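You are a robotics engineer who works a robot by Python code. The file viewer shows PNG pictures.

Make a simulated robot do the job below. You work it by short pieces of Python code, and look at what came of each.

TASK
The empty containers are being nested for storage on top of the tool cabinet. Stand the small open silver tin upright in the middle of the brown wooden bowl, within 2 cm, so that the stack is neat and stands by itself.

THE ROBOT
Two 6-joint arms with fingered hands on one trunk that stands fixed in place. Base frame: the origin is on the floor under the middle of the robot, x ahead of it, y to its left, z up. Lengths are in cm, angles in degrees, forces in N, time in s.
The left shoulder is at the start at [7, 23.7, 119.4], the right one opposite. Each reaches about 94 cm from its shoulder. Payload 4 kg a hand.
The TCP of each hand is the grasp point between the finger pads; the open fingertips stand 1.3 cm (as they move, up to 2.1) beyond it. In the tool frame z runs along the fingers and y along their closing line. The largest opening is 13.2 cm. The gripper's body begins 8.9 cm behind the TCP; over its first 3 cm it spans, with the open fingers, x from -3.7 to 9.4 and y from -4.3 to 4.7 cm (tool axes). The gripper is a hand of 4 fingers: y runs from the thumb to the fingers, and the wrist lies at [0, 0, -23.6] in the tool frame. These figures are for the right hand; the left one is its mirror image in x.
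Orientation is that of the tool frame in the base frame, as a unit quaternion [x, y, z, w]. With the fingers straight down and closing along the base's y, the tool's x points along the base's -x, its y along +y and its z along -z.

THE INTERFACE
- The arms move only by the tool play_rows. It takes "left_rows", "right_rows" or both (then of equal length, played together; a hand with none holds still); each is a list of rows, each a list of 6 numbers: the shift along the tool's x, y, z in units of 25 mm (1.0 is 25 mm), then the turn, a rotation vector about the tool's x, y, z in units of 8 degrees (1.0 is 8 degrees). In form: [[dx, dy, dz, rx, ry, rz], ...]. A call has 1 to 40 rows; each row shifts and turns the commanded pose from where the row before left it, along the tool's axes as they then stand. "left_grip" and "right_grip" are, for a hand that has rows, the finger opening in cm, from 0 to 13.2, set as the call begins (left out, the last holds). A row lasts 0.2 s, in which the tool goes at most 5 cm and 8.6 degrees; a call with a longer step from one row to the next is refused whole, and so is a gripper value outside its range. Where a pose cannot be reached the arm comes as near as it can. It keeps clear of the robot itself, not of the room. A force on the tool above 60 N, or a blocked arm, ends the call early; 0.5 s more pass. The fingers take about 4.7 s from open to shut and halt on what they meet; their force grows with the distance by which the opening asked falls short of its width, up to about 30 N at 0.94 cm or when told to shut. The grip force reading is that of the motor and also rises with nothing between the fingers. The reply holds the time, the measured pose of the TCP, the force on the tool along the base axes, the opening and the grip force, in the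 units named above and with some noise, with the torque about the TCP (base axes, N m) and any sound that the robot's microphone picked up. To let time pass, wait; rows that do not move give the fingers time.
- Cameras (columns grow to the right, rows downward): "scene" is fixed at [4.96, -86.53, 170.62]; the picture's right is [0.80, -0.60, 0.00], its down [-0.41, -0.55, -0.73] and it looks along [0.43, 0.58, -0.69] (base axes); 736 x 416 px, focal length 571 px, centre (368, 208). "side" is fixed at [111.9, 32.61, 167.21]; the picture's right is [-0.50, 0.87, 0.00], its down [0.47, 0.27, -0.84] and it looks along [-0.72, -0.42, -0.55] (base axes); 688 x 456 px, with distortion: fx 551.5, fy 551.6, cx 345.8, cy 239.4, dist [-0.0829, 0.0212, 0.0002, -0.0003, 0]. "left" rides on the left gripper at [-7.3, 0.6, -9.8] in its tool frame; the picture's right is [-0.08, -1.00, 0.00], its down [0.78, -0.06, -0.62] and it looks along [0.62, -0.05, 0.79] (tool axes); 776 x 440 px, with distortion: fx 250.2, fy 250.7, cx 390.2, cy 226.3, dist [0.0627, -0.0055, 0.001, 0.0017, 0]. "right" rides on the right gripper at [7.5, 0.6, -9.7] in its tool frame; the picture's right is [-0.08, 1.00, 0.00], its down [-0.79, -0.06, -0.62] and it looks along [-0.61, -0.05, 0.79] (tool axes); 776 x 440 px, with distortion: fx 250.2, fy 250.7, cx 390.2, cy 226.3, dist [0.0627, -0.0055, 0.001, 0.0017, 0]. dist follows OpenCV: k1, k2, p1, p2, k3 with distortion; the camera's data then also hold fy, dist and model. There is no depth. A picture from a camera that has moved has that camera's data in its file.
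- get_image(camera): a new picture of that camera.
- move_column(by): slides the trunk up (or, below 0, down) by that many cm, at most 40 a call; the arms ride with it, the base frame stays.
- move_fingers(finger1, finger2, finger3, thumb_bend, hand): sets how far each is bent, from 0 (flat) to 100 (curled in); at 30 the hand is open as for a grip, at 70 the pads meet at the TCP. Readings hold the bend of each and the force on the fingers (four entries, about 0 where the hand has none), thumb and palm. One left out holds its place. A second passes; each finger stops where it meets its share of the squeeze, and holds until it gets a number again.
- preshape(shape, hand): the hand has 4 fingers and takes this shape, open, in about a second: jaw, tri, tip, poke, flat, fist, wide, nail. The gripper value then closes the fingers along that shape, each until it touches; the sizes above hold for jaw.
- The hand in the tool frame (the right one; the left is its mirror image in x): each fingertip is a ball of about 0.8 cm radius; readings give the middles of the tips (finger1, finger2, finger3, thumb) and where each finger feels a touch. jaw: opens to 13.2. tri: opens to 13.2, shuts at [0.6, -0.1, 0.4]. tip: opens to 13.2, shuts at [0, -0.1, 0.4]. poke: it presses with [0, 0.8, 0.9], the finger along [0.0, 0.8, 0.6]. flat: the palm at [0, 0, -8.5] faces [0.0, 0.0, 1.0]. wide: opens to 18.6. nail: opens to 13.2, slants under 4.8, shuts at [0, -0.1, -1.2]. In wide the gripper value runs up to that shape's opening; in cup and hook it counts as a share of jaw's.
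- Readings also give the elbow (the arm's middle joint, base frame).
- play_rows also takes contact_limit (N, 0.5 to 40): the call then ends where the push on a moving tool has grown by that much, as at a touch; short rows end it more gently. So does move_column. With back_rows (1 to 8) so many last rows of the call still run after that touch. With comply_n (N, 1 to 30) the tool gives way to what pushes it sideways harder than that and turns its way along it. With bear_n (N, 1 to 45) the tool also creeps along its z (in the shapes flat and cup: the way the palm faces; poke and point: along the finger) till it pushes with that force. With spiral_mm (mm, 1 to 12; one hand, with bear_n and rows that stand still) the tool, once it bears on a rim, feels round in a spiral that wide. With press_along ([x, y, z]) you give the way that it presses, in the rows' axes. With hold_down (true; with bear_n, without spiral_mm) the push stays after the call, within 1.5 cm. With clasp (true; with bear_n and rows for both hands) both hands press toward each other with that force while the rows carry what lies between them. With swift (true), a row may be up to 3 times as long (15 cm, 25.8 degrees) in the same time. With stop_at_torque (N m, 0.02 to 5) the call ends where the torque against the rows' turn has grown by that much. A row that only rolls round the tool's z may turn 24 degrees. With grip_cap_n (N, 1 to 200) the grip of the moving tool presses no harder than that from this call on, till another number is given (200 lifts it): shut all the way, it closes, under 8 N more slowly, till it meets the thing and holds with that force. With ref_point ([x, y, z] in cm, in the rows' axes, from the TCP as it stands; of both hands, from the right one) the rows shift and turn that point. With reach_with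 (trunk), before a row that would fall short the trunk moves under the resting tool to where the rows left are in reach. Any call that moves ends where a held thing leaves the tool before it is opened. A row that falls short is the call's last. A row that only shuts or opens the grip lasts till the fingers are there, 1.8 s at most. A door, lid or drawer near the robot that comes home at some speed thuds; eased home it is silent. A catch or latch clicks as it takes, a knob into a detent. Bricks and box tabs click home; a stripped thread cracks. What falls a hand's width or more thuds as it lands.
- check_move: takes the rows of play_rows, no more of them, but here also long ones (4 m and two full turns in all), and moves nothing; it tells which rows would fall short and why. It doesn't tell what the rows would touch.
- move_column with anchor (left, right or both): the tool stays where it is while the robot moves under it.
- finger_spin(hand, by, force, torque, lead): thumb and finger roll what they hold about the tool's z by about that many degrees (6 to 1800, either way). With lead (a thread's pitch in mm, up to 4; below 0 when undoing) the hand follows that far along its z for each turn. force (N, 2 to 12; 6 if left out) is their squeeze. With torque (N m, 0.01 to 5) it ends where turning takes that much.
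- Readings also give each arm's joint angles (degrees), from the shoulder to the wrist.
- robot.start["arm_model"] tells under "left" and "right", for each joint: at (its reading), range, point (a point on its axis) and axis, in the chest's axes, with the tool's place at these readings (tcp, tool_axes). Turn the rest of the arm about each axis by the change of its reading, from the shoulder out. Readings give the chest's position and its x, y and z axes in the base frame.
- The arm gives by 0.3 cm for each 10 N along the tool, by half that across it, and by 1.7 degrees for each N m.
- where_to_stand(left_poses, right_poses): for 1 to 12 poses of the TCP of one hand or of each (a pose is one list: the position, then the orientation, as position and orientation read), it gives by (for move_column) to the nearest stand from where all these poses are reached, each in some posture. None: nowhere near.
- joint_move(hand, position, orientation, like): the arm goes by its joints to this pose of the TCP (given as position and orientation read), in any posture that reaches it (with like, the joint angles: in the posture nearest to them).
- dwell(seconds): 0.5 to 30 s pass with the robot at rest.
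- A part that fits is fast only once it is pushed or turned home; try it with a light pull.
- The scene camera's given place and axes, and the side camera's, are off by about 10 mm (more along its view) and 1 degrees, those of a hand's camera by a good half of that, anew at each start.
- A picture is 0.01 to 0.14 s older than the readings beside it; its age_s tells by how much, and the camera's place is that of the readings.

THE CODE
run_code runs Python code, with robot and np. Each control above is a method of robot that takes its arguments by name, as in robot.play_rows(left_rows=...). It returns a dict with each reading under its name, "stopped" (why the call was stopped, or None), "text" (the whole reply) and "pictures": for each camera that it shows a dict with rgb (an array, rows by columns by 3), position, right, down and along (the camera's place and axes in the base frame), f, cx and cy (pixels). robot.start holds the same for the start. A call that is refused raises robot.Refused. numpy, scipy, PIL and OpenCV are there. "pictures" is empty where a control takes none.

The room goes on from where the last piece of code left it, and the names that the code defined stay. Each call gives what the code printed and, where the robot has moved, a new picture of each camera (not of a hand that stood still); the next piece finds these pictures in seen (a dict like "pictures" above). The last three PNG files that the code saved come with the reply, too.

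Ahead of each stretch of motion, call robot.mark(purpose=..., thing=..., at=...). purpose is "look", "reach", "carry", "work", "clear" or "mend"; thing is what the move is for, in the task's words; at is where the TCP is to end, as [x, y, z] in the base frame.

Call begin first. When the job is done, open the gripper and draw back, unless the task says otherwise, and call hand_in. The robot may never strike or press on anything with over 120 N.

Request:
begin()

```text
The code runs in /workdir/runs/start0.
time: 0.0
left_position: [43.62, 37.12, 107.36]
left_orientation: [0.0, 1.0, 0.0, 0.0]
left_contact_force: [0.2, -0.9, -0.1]
left_torque: [0.05, 0.02, -0.02]
left_gripper_width: 13.18
left_grip_force: 0.1
left_shape: jaw
left_bend: [30.0, 30.0, 30.0, 30.0]
left_finger forces: [0.0, 0.1, 0.1, 0.0, 0.0, 0.0]
left_fingertips: [[-2.29, 7.4, 0.48], [0.02, 7.43, 0.43], [2.31, 7.45, 0.51], [-0.03, -7.62, 0.37]]
left_joint angles: [-8.6, 141.9, 0.0, 119.8, -45.4, 58.9, -69.0]
left_elbow: [14.53, 45.96, 146.82]
right_position: [27.51, -39.5, 120.54]
right_orientation: [-0.001, 1.0, 0.0, 0.0]
right_contact_force: [0.0, -0.3, 0.2]
right_torque: [0.01, 0.02, 0.01]
right_gripper_width: 13.19
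right_grip_force: 0.1
right_shape: jaw
right_bend: [30.0, 30.0, 30.0, 30.0]
right_finger forces: [0.1, 0.0, 0.0, 0.1, 0.0, 0.0]
right_fingertips: [[2.33, 7.43, 0.5], [-0.06, 7.37, 0.5], [-2.33, 7.42, 0.49], [0.09, -7.53, 0.4]]
right_joint angles: [40.2, 110.2, 0.0, 128.8, -49.6, 109.7, 128.7]
right_elbow: [1.33, -57.31, 130.98]
trunk travel left (down, up): [-67.7, 26.3]
chest position: [0.07, 0.02, 119.47]
chest axes: [[1.0, 0.0004, -0.0005], [-0.0004, 1.0, 0.0], [0.0005, 0.0, 1.0]]
at 0 s; pictures: scene, right, left, side
```

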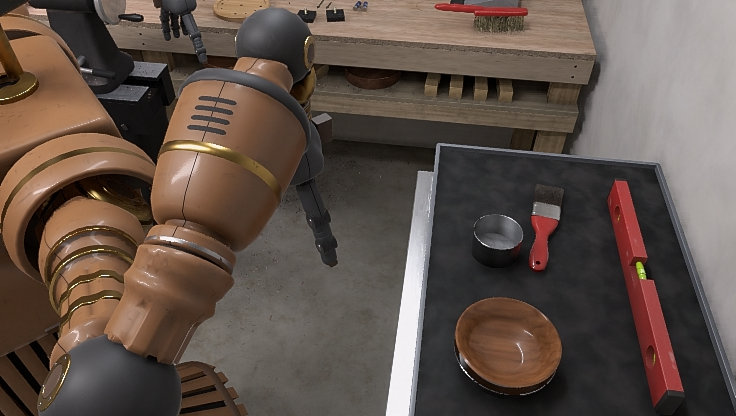

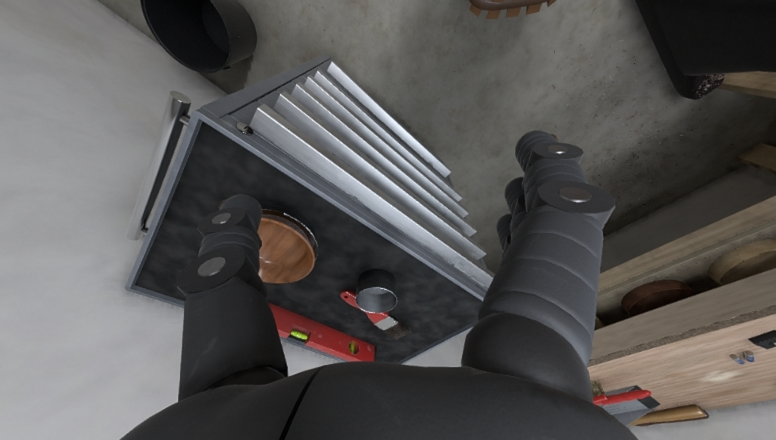

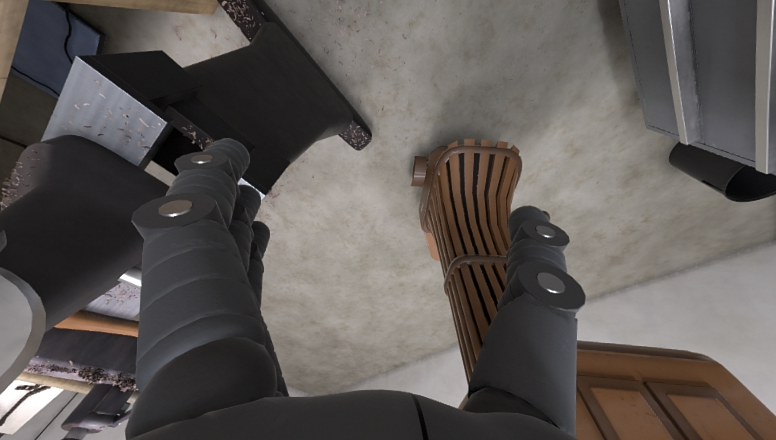

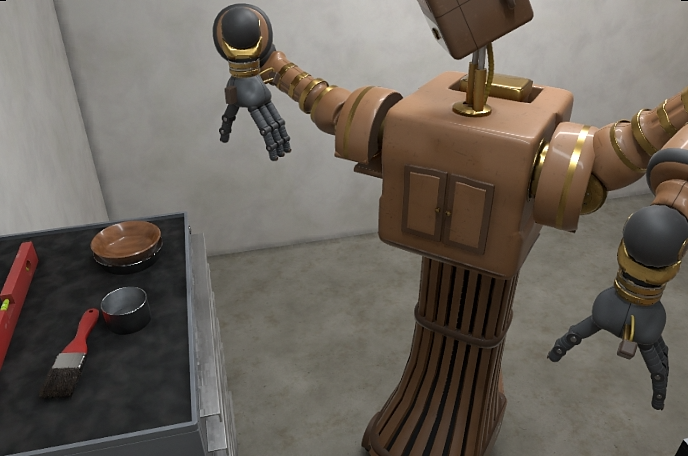

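```python
import numpy as np, cv2
from PIL import Image
st=robot.start
print(st.keys())
P=st['pictures']
for k,v in P.items():
    print(k,{a:b for a,b in v.items() if a!='rgb'})
def crop(p,box,s,name):
    im=Image.fromarray(np.asarray(p['rgb']).astype(np.uint8)).crop(box)
    im=im.resize((im.width*s,im.height*s),Image.BICUBIC); im.save(name)
crop(P['scene'],(430,190,590,410),5,'a.png')
crop(P['side'],(70,205,190,345),7,'b.png')
crop(P['right'],(240,190,420,340),6,'c.png')
print(st['arm_model'])
```

```text
dict_keys(['stopped', 'text', 'time', 'left_position', 'left_orientation', 'left_contact_force', 'left_torque', 'left_gripper_width', 'left_grip_force', 'left_shape', 'left_bend', 'left_finger forces', 'left_fingertips', 'left_joint angles', 'left_elbow', 'right_position', 'right_orientation', 'right_contact_force', 'right_torque', 'right_gripper_width', 'right_grip_force', 'right_shape', 'right_bend', 'right_finger forces', 'right_fingertips', 'right_joint angles', 'right_elbow', 'trunk travel left (down, up)', 'chest position', 'chest axes', 'pictures', 'arm_model'])
scene {'position': array([  4.96, -86.53, 170.62]), 'right': array([ 0.8029, -0.5961,  0.    ]), 'down': array([-0.4088, -0.5506, -0.7278]), 'along': array([ 0.4339,  0.5843, -0.6858]), 'f': 571.4, 'cx': 368.0, 'cy': 208.0, 'age_s': 0.038}
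right {'position': array([ 20.02, -38.87, 130.34]), 'right': array([ 0.077 ,  0.9971, -0.001 ]), 'down': array([ 0.7848, -0.06  ,  0.6168]), 'along': array([ 0.6149, -0.0483, -0.7871]), 'f': 250.2, 'cx': 390.2, 'cy': 226.3, 'fy': 250.7, 'dist': array([ 0.0627, -0.0055,  0.001 ,  0.0017,  0.    ]), 'model': 'radial', 'age_s': 0.024}
left {'position': array([ 50.95,  37.54, 117.23]), 'right': array([ 8.040e-02, -9.968e-01,  1.000e-04]), 'down': array([-0.7841, -0.0631,  0.6173]), 'along': array([-0.6154, -0.0497, -0.7866]), 'f': 250.2, 'cx': 390.2, 'cy': 226.3, 'fy': 250.7, 'dist': array([ 0.0627, -0.0055,  0.001 ,  0.0017,  0.    ]), 'model': 'radial', 'age_s': 0.02}
side {'position': array([111.9 ,  32.61, 167.21]), 'right': array([-0.5016,  0.8651,  0.    ]), 'down': array([ 0.4722,  0.2738, -0.8379]), 'along': array([-0.7249, -0.4203, -0.5458]), 'f': 551.5, 'cx': 345.8, 'cy': 239.4, 'fy': 551.6, 'dist': array([-0.0829,  0.0212,  0.0002, -0.0003,  0.    ]), 'model': 'radial', 'age_s': 0.027}
{'left': {'at': [-8.64, 141.9, 0.0, 119.77, -45.44, 58.88, -69.03], 'range': [[-66.0, 170.0], [-23.0, 147.0], [0.0, 0.0], [2.0, 144.0], [-164.0, 164.0], [-115.0, 115.0], [-172.0, 172.0]], 'point': [[6.94, 16.38, 0.03], [6.94, 23.67, 0.03], [8.21, 30.31, 8.39], [14.26, 45.79, 27.45], [24.85, 44.11, 23.68], [43.43, 36.99, 11.69], [43.43, 36.99, 6.19]], 'axis': [[0.0, -1.0, 0.0], [0.9887, 0.0, -0.1498], [0.0, 0.0, 0.0], [-0.0924, 0.7869, -0.6101], [-0.7997, 0.3064, 0.5164], [0.3579, 0.9338, 0.0001], [-0.0005, 0.0, 1.0]], 'slides': [False, False, False, False, False, False, False], 'tcp': [43.44, 36.99, -11.95], 'tool_axes': [[-1.0, 0.0, -0.0005], [0.0, 1.0, 0.0], [0.0005, 0.0, -1.0]]}, 'right': {'at': [40.18, 110.19, 0.0, 128.85, -49.62, 109.71, 128.67], 'range': [[-66.0, 170.0], [-23.0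, 147.0], [0.0, 0.0], [2.0, 144.0], [-164.0, 164.0], [-115.0, 115.0], [-172.0, 172.0]], 'point': [[6.94, -16.38, 0.03], [6.94, -23.67, 0.03], [4.55, -33.76, 2.86], [1.34, -57.31, 11.49], [10.33, -53.16, 17.09], [27.39, -39.49, 24.93], [27.39, -39.49, 19.43]], 'axis': [[0.0, -1.0, 0.0], [-0.7637, 0.0, -0.6456], [0.0, 0.0, 0.0], [-0.6059, 0.3451, 0.7168], [0.7345, 0.5887, 0.3375], [-0.6253, 0.7804, -0.0004], [0.0005, -0.0001, -1.0]], 'slides': [False, False, False, False, False, False, False], 'tcp': [27.4, -39.49, 1.29], 'tool_axes': [[-1.0, -0.0005, -0.0005], [-0.0005, 1.0, -0.0001], [0.0005, -0.0001, -1.0]]}}
at 0 s; pictures: a.png, b.png, c.png
```

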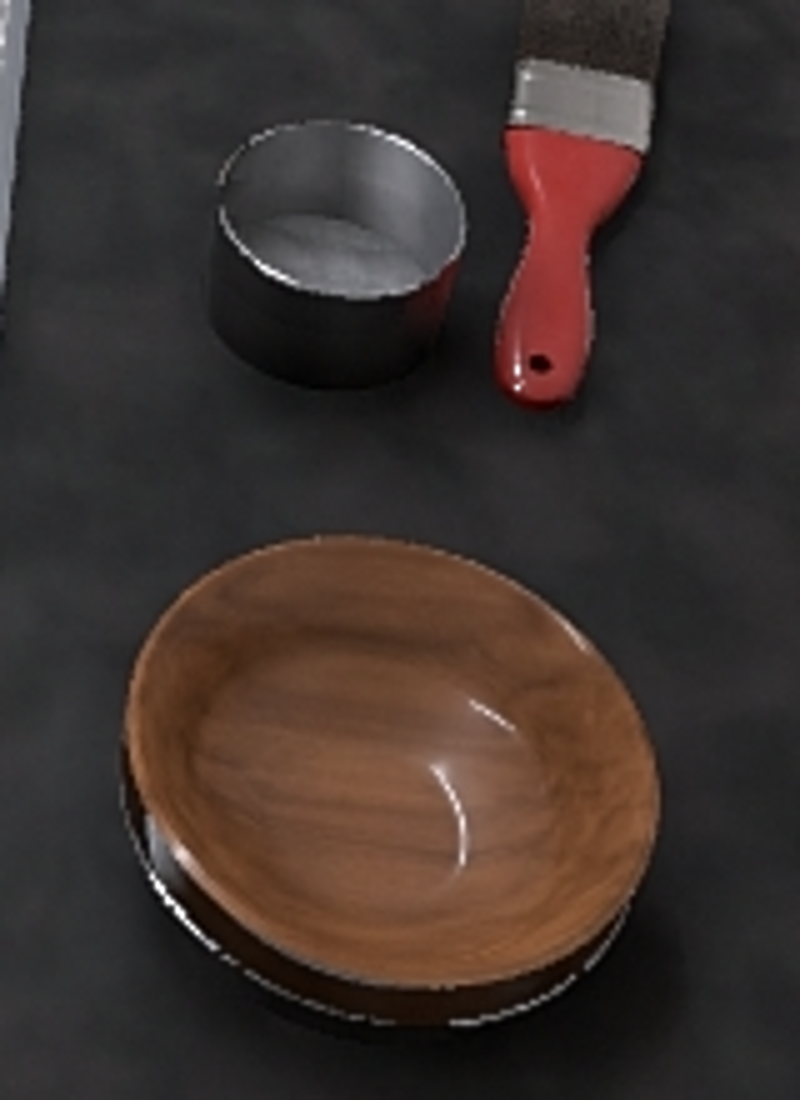

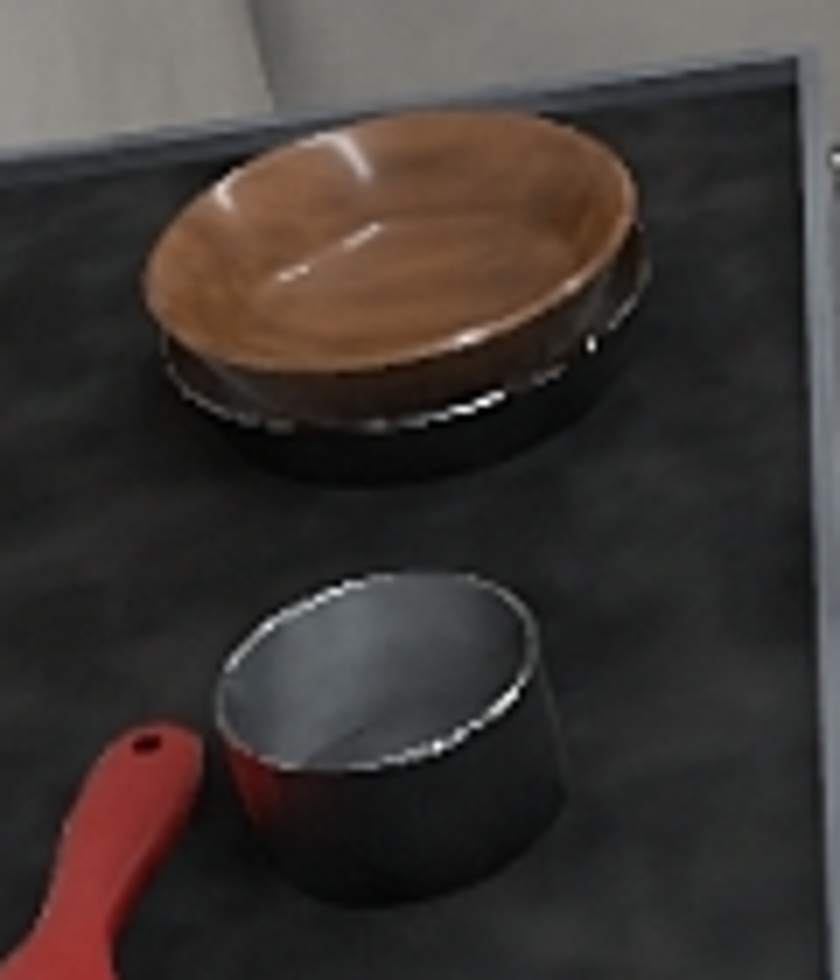

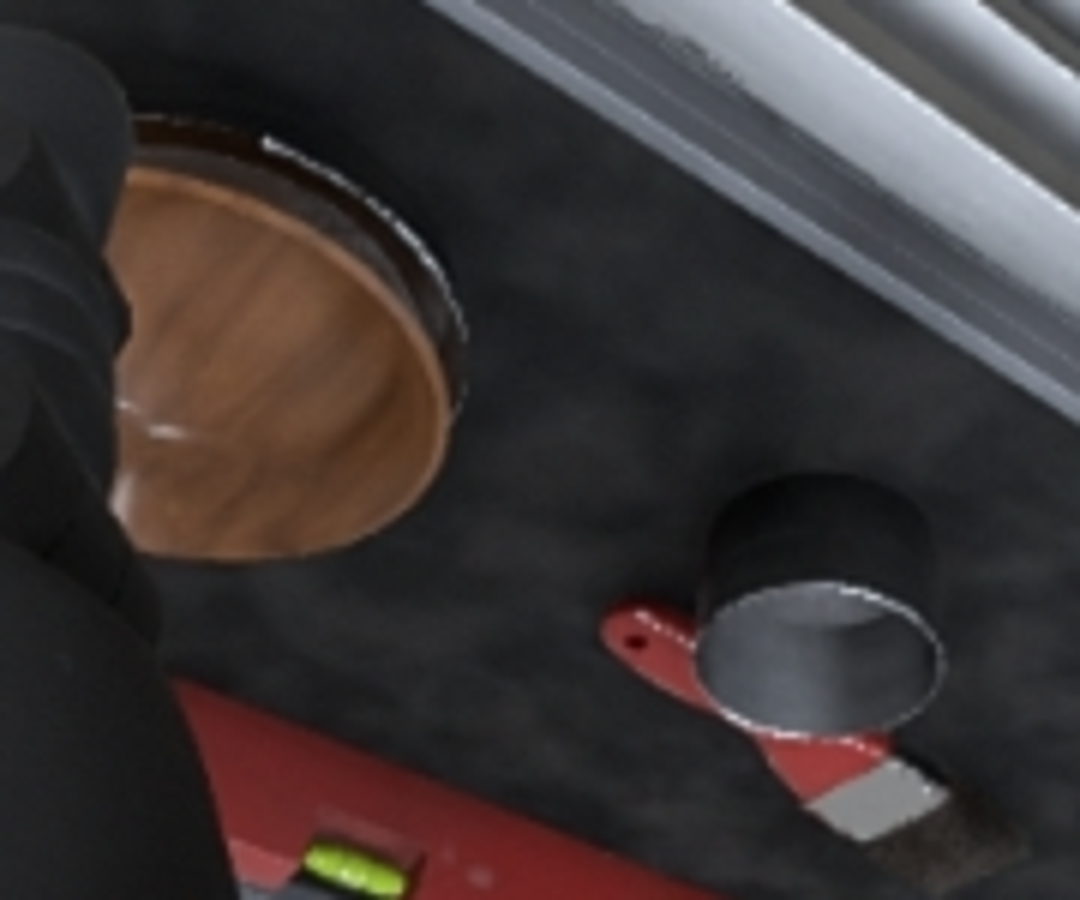

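```python
from scipy.optimize import least_squares
from scipy.spatial.transform import Rotation as Rot
def Kd(p):
    K=np.array([[p['f'],0,p['cx']],[0,p.get('fy',p['f']),p['cy']],[0,0,1.]])
    return K,np.array(p.get('dist',np.zeros(5)),float)
def Rc(p): return np.array([p['right'],p['down'],p['along']],float)
def ray(p,uv):
    K,d=Kd(p)
    n=cv2.undistortPoints(np.array(uv,float).reshape(-1,1,2),K,d).reshape(-1,2)
    r=np.c_[n,np.ones(len(n))]@Rc(p)
    return r/np.linalg.norm(r,axis=1)[:,None]
def proj(p,X):
    K,d=Kd(p)
    Xc=(np.array(X,float).reshape(-1,3)-p['position'])@Rc(p).T
    return cv2.projectPoints(Xc,np.zeros(3),np.zeros(3),K,d)[0].reshape(-1,2)
def onz(p,uv,z):
    r=ray(p,uv); return p['position']+r*((z-p['position'][2])/r[:,2])[:,None]
def tri(obs):
    A=np.zeros((3,3));b=np.zeros(3)
    for p,uv in obs:
        r=ray(p,uv)[0];M=np.eye(3)-np.outer(r,r);A+=M;b+=M@p['position']
    X=np.linalg.solve(A,b)
    return X,[np.round(proj(p,X)[0]-uv,1) for p,uv in obs]
def un(pts,box,s): return (np.array(pts,float)+0.5)/s-0.5+np.array(box[:2])
bS,bD,bR=(430,190),(70,205),(240,190)
tinrim={'scene':un([(219,195),(235,155),(280,128),(330,122),(390,135),(440,170),(465,225),(450,265),(410,291),(360,297),(300,286),(255,262),(228,228)],bS,5),
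'side':un([(218,705),(235,660),(280,620),(340,588),(420,572),(490,582),(530,615),(537,650),(515,695),(470,732),(400,762),(320,770),(255,757),(225,733)],bD,7),
'right':un([(696,660),(715,618),(760,590),(820,582),(880,597),(925,628),(943,665),(925,705),(880,730),(820,738),(760,730),(715,700)],bR,6)}
bowlrim={'scene':un([(125,725),(145,645),(200,580),(270,545),(345,535),(440,550),(520,590),(590,650),(640,725),(660,800),(645,875),(600,935),(530,972),(440,989),(340,977),(250,930),(180,860),(140,790)],bS,5),
'side':un([(143,290),(165,235),(230,175),(320,130),(440,108),(530,115),(600,145),(637,200),(615,255),(550,305),(460,345),(380,365),(290,372),(210,360),(160,330)],bD,7),
'right':un([(135,167),(200,177),(280,212),(350,260),(410,320),(445,380),(450,425),(430,480),(385,525),(320,553),(240,562),(160,557)],bR,6)}
def fitc(d,x0,PP=P):
    def f(x):
        o=[]
        for k,uv in d.items():
            X=onz(PP[k],uv,x[2]); o+=list(np.linalg.norm(X[:,:2]-x[:2],axis=1)-x[3])
        return o
    s=least_squares(f,x0); return s.x.round(2),np.std(s.fun).round(2)
def fit1(p,uv,z):
    X=onz(p,uv,z)[:,:2]
    s=least_squares(lambda x:np.linalg.norm(X-x[:2],axis=1)-x[2],[*X.mean(0),4]);return s.x.round(2),np.std(s.fun).round(2)
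for d in (tinrim,bowlrim):
    x,e=fitc(d,[55,-50,90,5]);print(x,e)
    for k in d: print('  ',k,fit1(P[k],d[k],x[2]))
    for a,b in (('scene','side'),('scene','right'),('side','right')):
        print(a,b,fitc({a:d[a],b:d[b]},x))
print('hole',tri([(P['scene'],un((541,363),bS,5)),(P['side'],un((146,744),bD,7)),(P['right'],un((635,641),bR,6))]))
```

```text
[ 62.95 -44.9  100.24   4.23] 0.65
   scene (array([ 64.01, -44.55,   4.21]), np.float64(0.03))
   side (array([ 62.94, -45.19,   4.28]), np.float64(0.05))
   right (array([ 61.81, -44.94,   4.1 ]), np.float64(0.08))
scene side (array([ 63.44, -44.72, 100.75,   4.21]), np.float64(0.14))
scene right (array([ 64.01, -44.51,  99.28,   4.28]), np.float64(0.72))
side right (array([ 62.53, -45.38,  99.83,   4.25]), np.float64(0.26))
[ 48.04 -61.13 100.92   7.54] 0.54
   scene (array([ 48.75, -60.99,   7.51]), np.float64(0.08))
   side (array([ 48.08, -61.43,   7.68]), np.float64(0.12))
   right (array([ 47.05, -60.89,   7.38]), np.float64(0.06))
scene side (array([ 48.48, -61.04, 101.24,   7.55]), np.float64(0.15))
scene right (array([ 48.72, -60.88, 100.08,   7.44]), np.float64(0.55))
side right (array([ 47.49, -61.92, 100.41,   7.79]), np.float64(0.25))
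hole (array([ 66.14992532, -52.24823936,  96.67906944]), [array([-1.3,  4.1]), array([0.8, 0.5]), array([0.5, 3.8])])
at 0 s; pictures: none, as the robot has not moved
```

```python
crop(P['scene'],(270,100,736,416),3,'a.png')
crop(P['side'],(0,90,320,456),4,'b.png')
crop(P['right'],(110,40,630,400),3,'c.png')
```

```text
at 0 s; pictures: a.png, b.png, c.png
```

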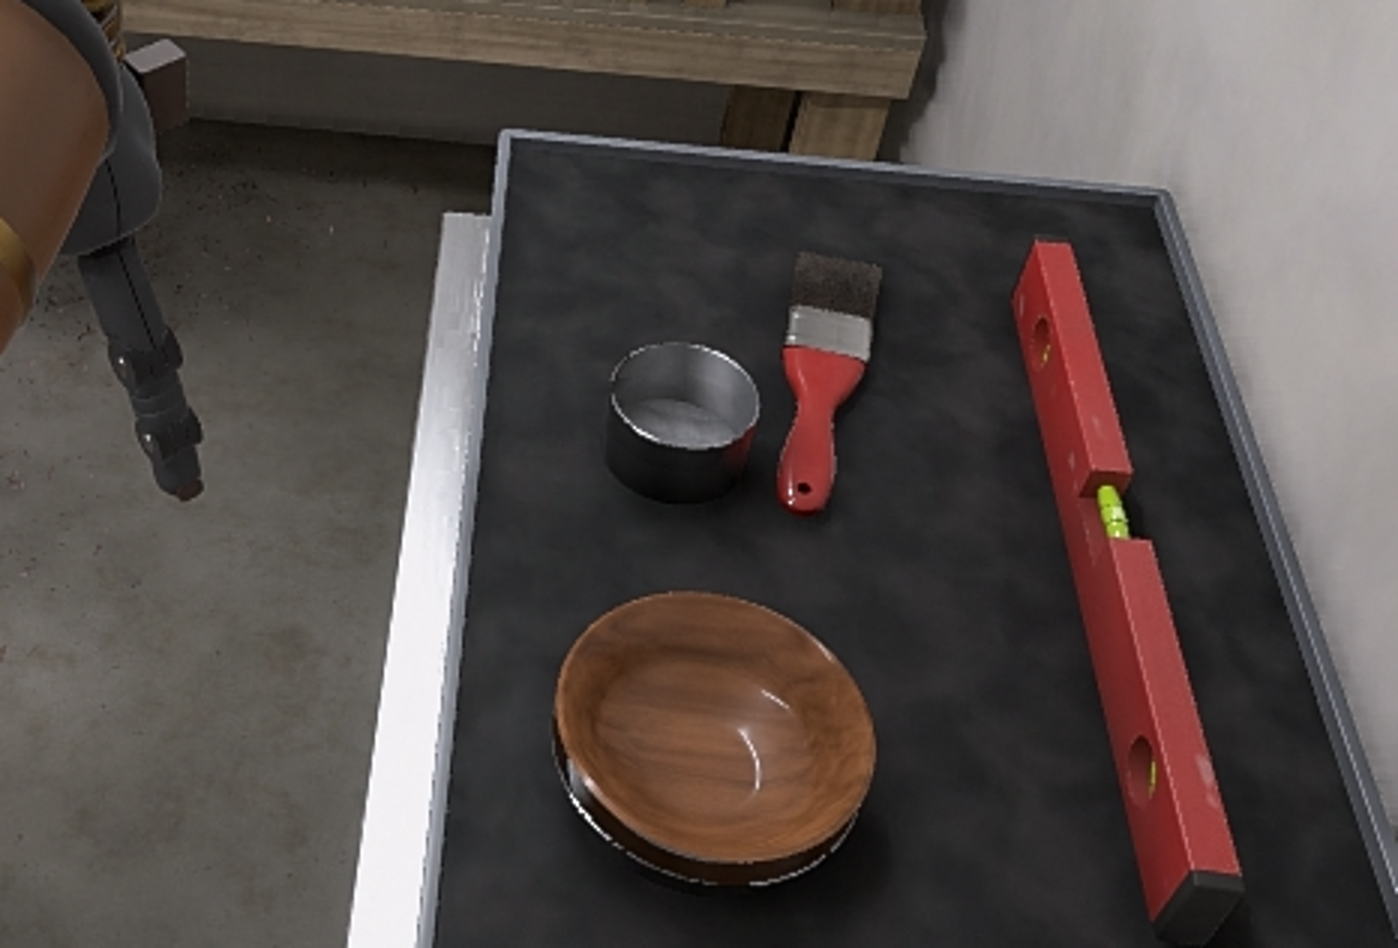

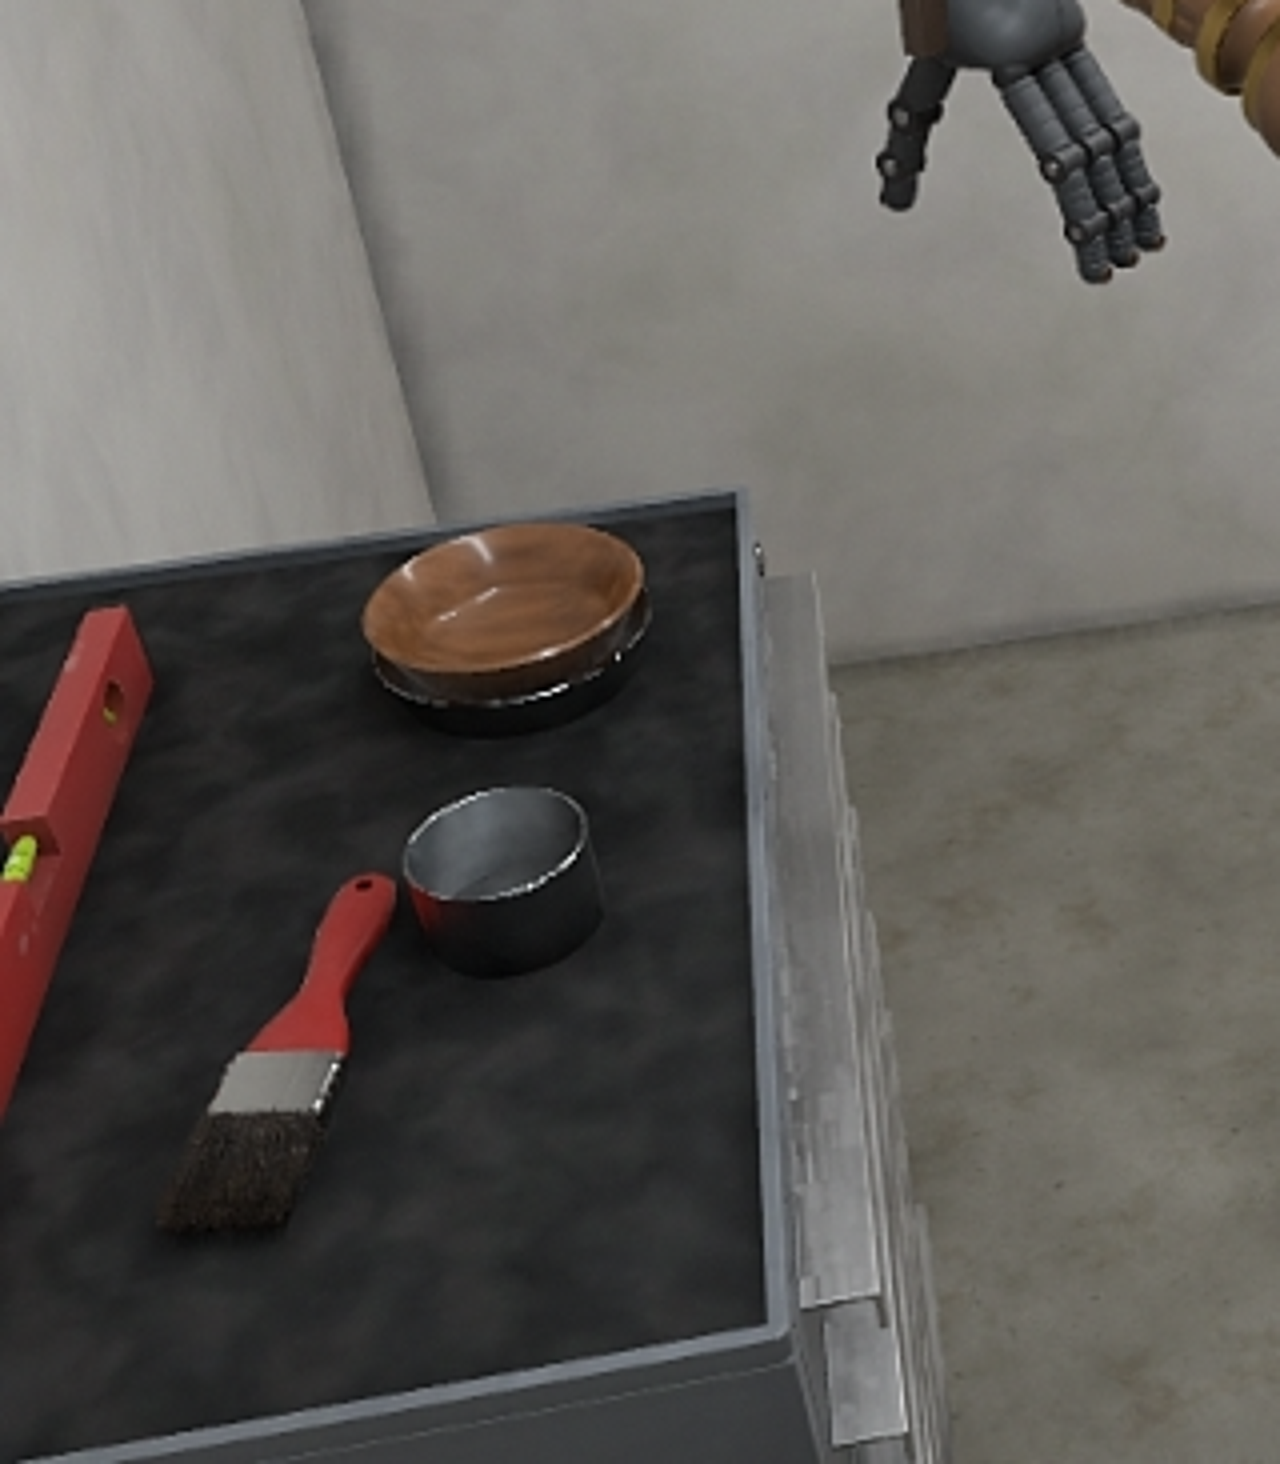

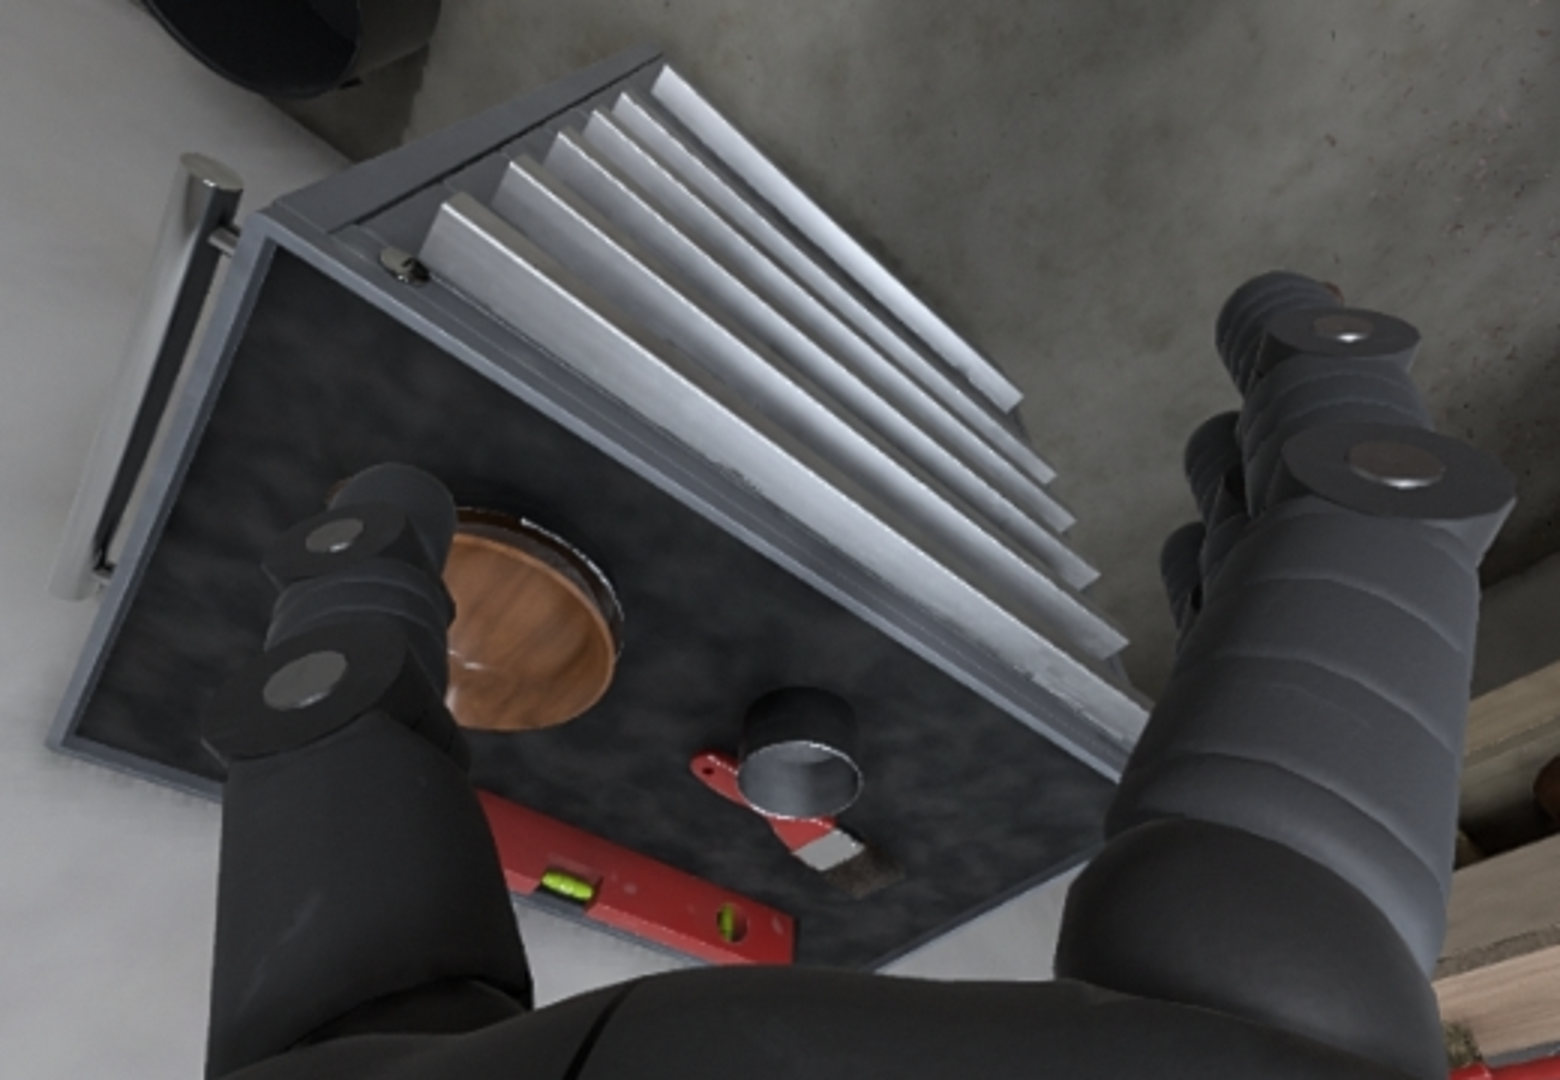

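```python
def pose(r,h='right'): return np.array(r[h+'_position'],float),Rot.from_quat(r[h+'_orientation'])
def tips(r,h='right'):
    p,R=pose(r,h); return p+R.apply(np.array(r[h+'_fingertips']))
S_=lambda uv:un(uv,(270,100),3); D_=lambda uv:un(uv,(0,90),4); R_=lambda uv:un(uv,(110,40),3)
T=tips(st);TL=tips(st,'left')
for k in ('scene','side','right'): print(k,proj(P[k],T).round(1).tolist(),proj(P[k],TL).round(1).tolist())
print(S_((181,478)),D_([(1148,233),(1121,250),(1094,265),(897,193)]),R_([(1278,330),(395,520)]))
crop(P['side'],(530,300,688,430),6,'a.png')
crop(P['scene'],(140,0,240,80),8,'b.png')
```

```text
scene [[244.7, 197.1], [261.0, 190.2], [275.6, 183.3], [321.4, 257.2]] [[180.8, 32.1], [171.6, 34.5], [162.4, 37.4], [198.2, 59.2]]
side [[286.7, 148.5], [279.8, 152.5], [273.5, 156.5], [225.1, 138.1]] [[651.9, 399.2], [653.7, 388.2], [655.2, 378.2], [550.7, 352.3]]
right [[559.8, 162.1], [541.1, 209.0], [529.8, 243.8], [242.0, 226.7]] [[1209.4, 236.4], [1233.5, 219.2], [1249.4, 200.5], [1094.7, 228.1]]
[330. 259.] [[286.625 147.875]
 [279.875 152.125]
 [273.125 155.875]
 [223.875 137.875]] [[535.66666667 149.66666667]
 [241.33333333 213.        ]]
at 0 s; pictures: a.png, b.png
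```

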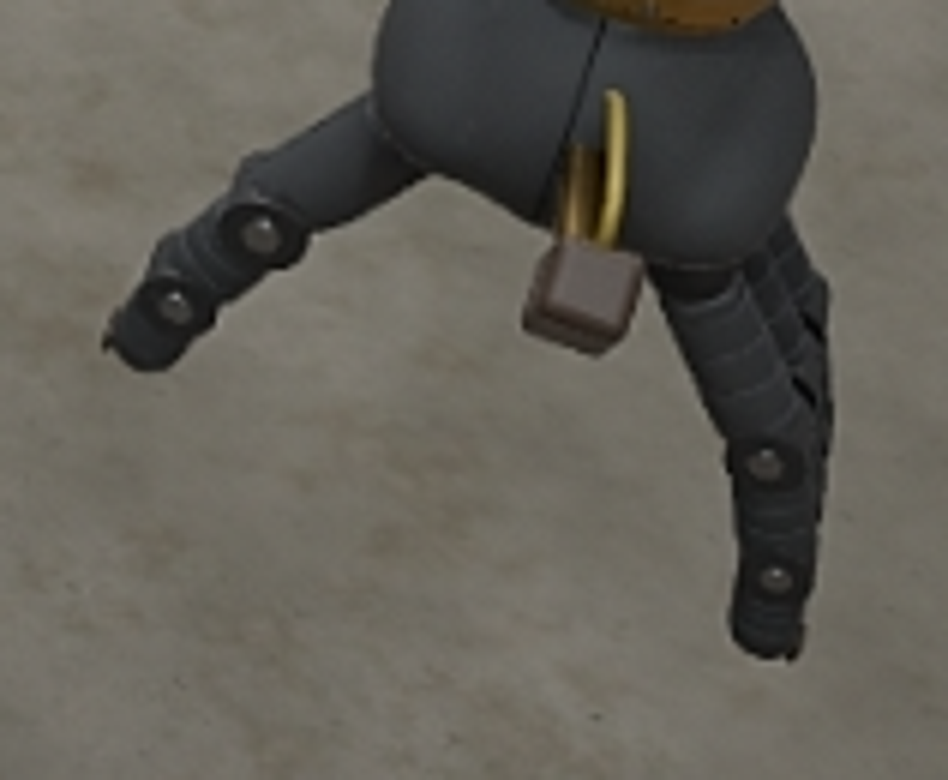

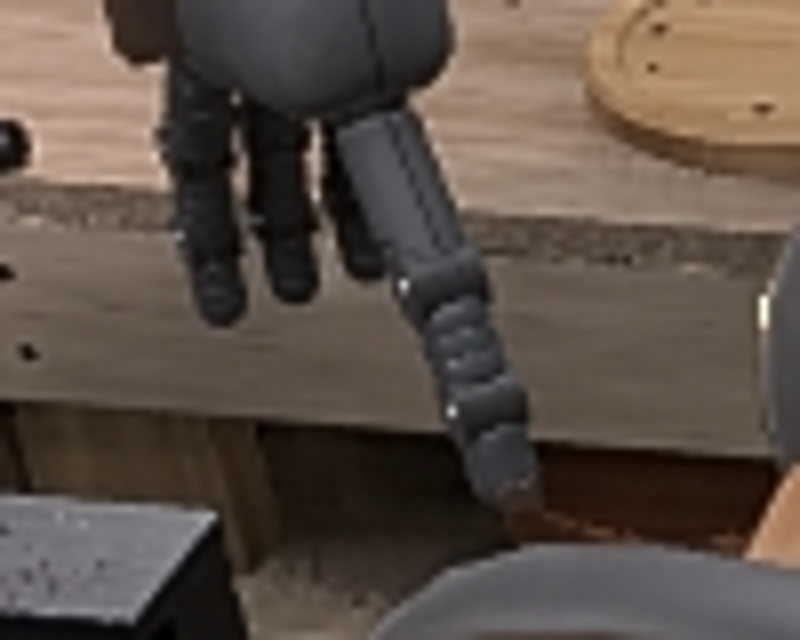

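```python
def adj(p,d,hand=False):
    # d: shift (camera axes, cm), rotation (camera axes, deg)
    q=dict(p);R=Rc(p)
    q['position']=np.array(p['position'])+d[:3]@R
    R2=(R.T@Rot.from_rotvec(np.radians(d[3:])).as_matrix()).T
    q['right'],q['down'],q['along']=R2;return q
known=[('scene',T[3],S_((181,478)),1.2),('scene',TL[0],un((366,255),(140,0),8),1),('scene',TL[1],un((294,278),(140,0),8),1),('scene',TL[2],un((221,300),(140,0),8),1),('scene',TL[3],un((506,478),(140,0),8),1),
('side',TL[3],un((146,337),(530,300),6),1),('side',TL[0],un((767,624),(530,300),6),1)]
known+=[('side',T[i],uv,1) for i,uv in enumerate(D_([(1148,233),(1121,250),(1094,265),(897,193)]))]
known+=[('right',T[0],R_((1285,335)),4),('right',T[3],R_((395,522)),4),('right',T[1],R_((1240,463)),5),('right',T[2],R_((1208,568)),5)]
free={'cFL':{'scene':S_((509,138)),'side':D_((769,1325))},
'cFR':{'side':D_((736,493)),'right':R_((266,237))},
'hF':{'scene':S_((443,213)),'side':D_((880,1297))},
'hN':{'side':D_((814,573)),'right':R_((445,203))},
'hole':{'scene':un((541,363),bS,5),'side':un((146,744),bD,7),'right':un((635,641),bR,6)},
'f1':{'scene':S_((792,305)),'side':D_((322,1113)),'right':R_((866,848))},
'f2':{'scene':S_((871,319)),'side':D_((210,1112)),'right':R_((820,872))},
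'vial':{'scene':S_((1113,512)),'side':D_((20,858)),'right':R_((568,886))}}
names=list(free);cams=['scene','side','right']
sig={'scene':np.array([1,1,1.5,.7,.7,.7]),'side':np.array([1,1,1.5,.7,.7,.7]),'right':np.array([.5,.5,.7,.4,.4,.4])}
X0=[tri([(P[k],uv) for k,uv in free[n].items()])[0] for n in names]
def cres(p,uv,c):
    X=onz(p,uv,c[2]);v=X[:,:2]-c[:2];n=v/np.linalg.norm(v,axis=1)[:,None]
    Y=np.c_[c[:2]+n*c[3],np.full(len(n),c[2])]
    t=proj(p,Y+0.05*np.c_[-n[:,1],n[:,0],np.zeros(len(n))])-proj(p,Y);t/=np.linalg.norm(t,axis=1)[:,None]
    e=proj(p,Y)-uv
    return e[:,0]*t[:,1]-e[:,1]*t[:,0]
def F(x):
    Q={k:adj(P[k],x[6*i:6*i+6]) for i,k in enumerate(cams)};o=[]
    for i,k in enumerate(cams):o+=list(x[6*i:6*i+6]/sig[k])
    for k,X,uv,s in known:o+=list((proj(Q[k],X)[0]-uv)/s)
    for d,c in ((tinrim,x[18:22]),(bowlrim,x[22:26])):
        for k in d:o+=list(cres(Q[k],d[k],c)/1.0)
    XX=x[26:].reshape(-1,3)
    for n,X in zip(names,XX):
        for k,uv in free[n].items():o+=list((proj(Q[k],X)[0]-uv)/0.8)
    o+=[(XX[0,2]-XX[1,2])/0.1,(XX[2,2]-XX[3,2])/0.1]
    return np.array(o)
s=least_squares(F,np.r_[np.zeros(18),63,-45,100,4.2,48,-61,101,7.5,np.ravel(X0)])
x=s.x;sd=np.sqrt(np.diag(np.linalg.inv(s.jac.T@s.jac)))
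print(x[:18].reshape(3,6).round(2),np.std(s.fun));print('tin',x[18:22].round(2),sd[18:22].round(2),'bowl',x[22:26].round(2),sd[22:26].round(2))
for n,X in zip(names,x[26:].reshape(-1,3)):print(n,X.round(2))
DD={k:x[6*i:6*i+6].copy() for i,k in enumerate(cams)}
Q={k:adj(P[k],DD[k]) for k in cams}
tin=x[18:22].copy();bowl=x[22:26].copy()
for d,c in ((tinrim,tin),(bowlrim,bowl)):
    for k in d:print(k,cres(Q[k],d[k],c).round(1))
tinbot={'scene':un([(222,345),(270,377),(330,388),(390,378)],bS,5),'side':un([(300,885),(370,905),(450,893),(520,858),(560,815)],bD,7),'right':un([(720,515),(760,483),(820,472),(880,485),(920,515)],bR,6)}
for k in tinbot:
    s=least_squares(lambda z:cres(Q[k],tinbot[k],np.r_[tin[:2],z[0],tin[3]]),[95]);print('bottom',k,s.x,s.fun.round(1))
```

```text
[[-0.72 -0.67 -0.71 -0.39 -0.1   0.03]
 [ 0.06 -0.38  1.34 -0.11 -0.07 -0.01]
 [ 0.5   0.61 -0.67 -0.31  0.08  0.11]] 0.381733988571829
tin [ 62.84 -44.51 100.85   4.18] [0.14 0.19 0.18 0.04] bowl [ 47.96 -60.8  101.22   7.53] [0.14 0.2  0.17 0.04]
cFL [ 74.81 -16.67  96.66]
cFR [ 28.03 -63.56  96.66]
hF [ 69.14 -16.57  92.46]
hN [ 28.   -57.67  92.46]
hole [ 65.88 -51.76  97.28]
f1 [ 76.96 -40.84  97.27]
f2 [ 79.66 -44.85  97.57]
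vial [ 75.37 -64.2  100.3 ]
scene [-0.1 -0.1  0.   0.1  0.2 -0.1 -0.   0.1  0.2 -0.2 -0.2  0.  -0.3]
side [ 0.  -0.2 -0.3  0.1  0.3  0.3  0.1  0.1  0.1  0.1  0.1 -0.2  0.1  0.3]
right [-0.4 -0.1  0.6  0.6 -0.1 -0.6 -0.2  0.   0.1 -0.   0.3 -0.3]
scene [ 0.3  0.1  0.3  0.6  0.6  0.3 -0.6 -1.1 -0.8  0.   0.1  0.2 -0.4  0.1
  0.8  0.1 -0.7 -0.4]
side [ 0.3 -0.5 -0.2  0.5  0.4 -0.  -0.6  0.2  0.3 -0.2 -0.2 -0.   0.3  0.7
  0.7]
right [ 0.   0.6 -0.1 -0.8 -0.7  0.   0.  -0.3 -0.   0.2  0.1  0.4]
bottom scene [96.11891006] [ 0.7  0.3 -0.4 -0.6]
bottom side [96.1253998] [-0.8 -0.   0.2  0.3  0.2]
bottom right [96.16580657] [-0.   0.4  0.3 -0.1 -0.8]
at 0 s; pictures: none, as the robot has not moved
```

```python
def circ(c,n=72):
    a=np.linspace(0,2*np.pi,n);return np.c_[c[0]+c[3]*np.cos(a),c[1]+c[3]*np.sin(a),np.full(n,c[2])]
def over(p,box,s,name,curves=[],pts=[],gain=1):
    im=Image.fromarray(np.clip(np.asarray(p['rgb']).astype(float)*gain,0,255).astype(np.uint8)).crop(box)
    a=np.array(im.resize((im.width*s,im.height*s),Image.BICUBIC))
    f=lambda X:((proj(p,X)-np.array(box[:2])+0.5)*s-0.5)
    for c in curves:
        for u in f(c):cv2.circle(a,tuple(int(round(v)) for v in u),1,(0,255,0),-1)
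    for X in pts:
        cv2.circle(a,tuple(int(round(v)) for v in f(X)[0]),3,(0,255,255),-1)
    Image.fromarray(a).save(name)
over(Q['scene'],(445,285,575,405),7,'a.png',[circ([*bowl[:2],98,5],36)],gain=1.6)
over(Q['side'],(80,210,170,280),10,'b.png',[circ([*bowl[:2],98,5],36)],gain=1.6)
Rdown=Rot.from_quat([0,1,0,0])
def yawR(a): return Rot.from_euler('z',a,degrees=True)*Rdown
def rows_from(p0,R0,poses):
    rows=[]
    for p,R in poses:
        rows.append([*(R0.inv().apply(np.array(p)-p0)/2.5),*(np.degrees((R0.inv()*R).as_rotvec())/8)]);p0,R0=np.array(p),R
    return [[float(v) for v in r] for r in rows]
def bez(C,t):
    C=[np.array(c,float) for c in C]
    while len(C)>1:C=[(1-t)*a+t*b for a,b in zip(C,C[1:])]
    return C[0]
def path(C,R0,R1,n):
    rv=(R1*R0.inv()).as_rotvec();o=[]
    for i in range(1,n+1):
        u=i/n;t=0.5*u+0.5*(3*u*u-2*u**3)
        o.append((bez(C,t),Rot.from_rotvec(rv*t)*R0))
    return o
p0,R0=pose(st)
for yaw in (-30,-45,-55):
    R1=yawR(yaw)
    ps=path([p0,[55,-43.5,119],[*tin[:2],108]],R0,R1,14)+[([*tin[:2],100.3],R1),([*tin[:2],110],R1),([*bowl[:2],110],R1),([*bowl[:2],102],R1),([*bowl[:2],115],R1)]
    print(yaw,robot.check_move(right_rows=rows_from(p0,R0,ps))['text'])
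```

```text
-30 right hand would fall short: row 8, 9, 10, 11, 12, 13, 14, 15, 16, 17 (row 8: joint 2 at its end (1 is at the shoulder); short by 3.4 cm and 3.0 degrees; another posture of the arm reaches the last pose; with reach_with the robot looks for a place from which the rows are in reach)
right fingertips at the last pose, as now bent (base frame): [[49.6, -53.3, 114.6], [51.6, -54.4, 114.6], [53.6, -55.6, 114.6], [44.1, -67.3, 114.7]]
-45 right hand would fall short: row 8, 9, 10, 11, 12, 13, 14, 15, 16, 17 (row 8: joint 2 at its end (1 is at the shoulder); short by 3.4 cm and 4.0 degrees; another posture of the arm reaches the last pose; with reach_with the robot looks for a place from which the rows are in reach)
right fingertips at the last pose, as now bent (base frame): [[51.5, -54.0, 114.6], [53.1, -55.6, 114.6], [54.8, -57.2, 114.6], [42.6, -66.1, 114.7]]
-55 right hand would fall short: row 8, 9, 10, 11, 12, 13, 14, 15, 16, 17 (row 8: joint 2 at its end (1 is at the shoulder); short by 3.4 cm and 5.0 degrees; another posture of the arm reaches the last pose; with reach_with the robot looks for a place from which the rows are in reach)
right fingertips at the last pose, as now bent (base frame): [[52.6, -54.7, 114.6], [53.9, -56.6, 114.6], [55.3, -58.5, 114.6], [41.7, -65.1, 114.7]]
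at 0 s; pictures: scene, side, a.png, b.png
```

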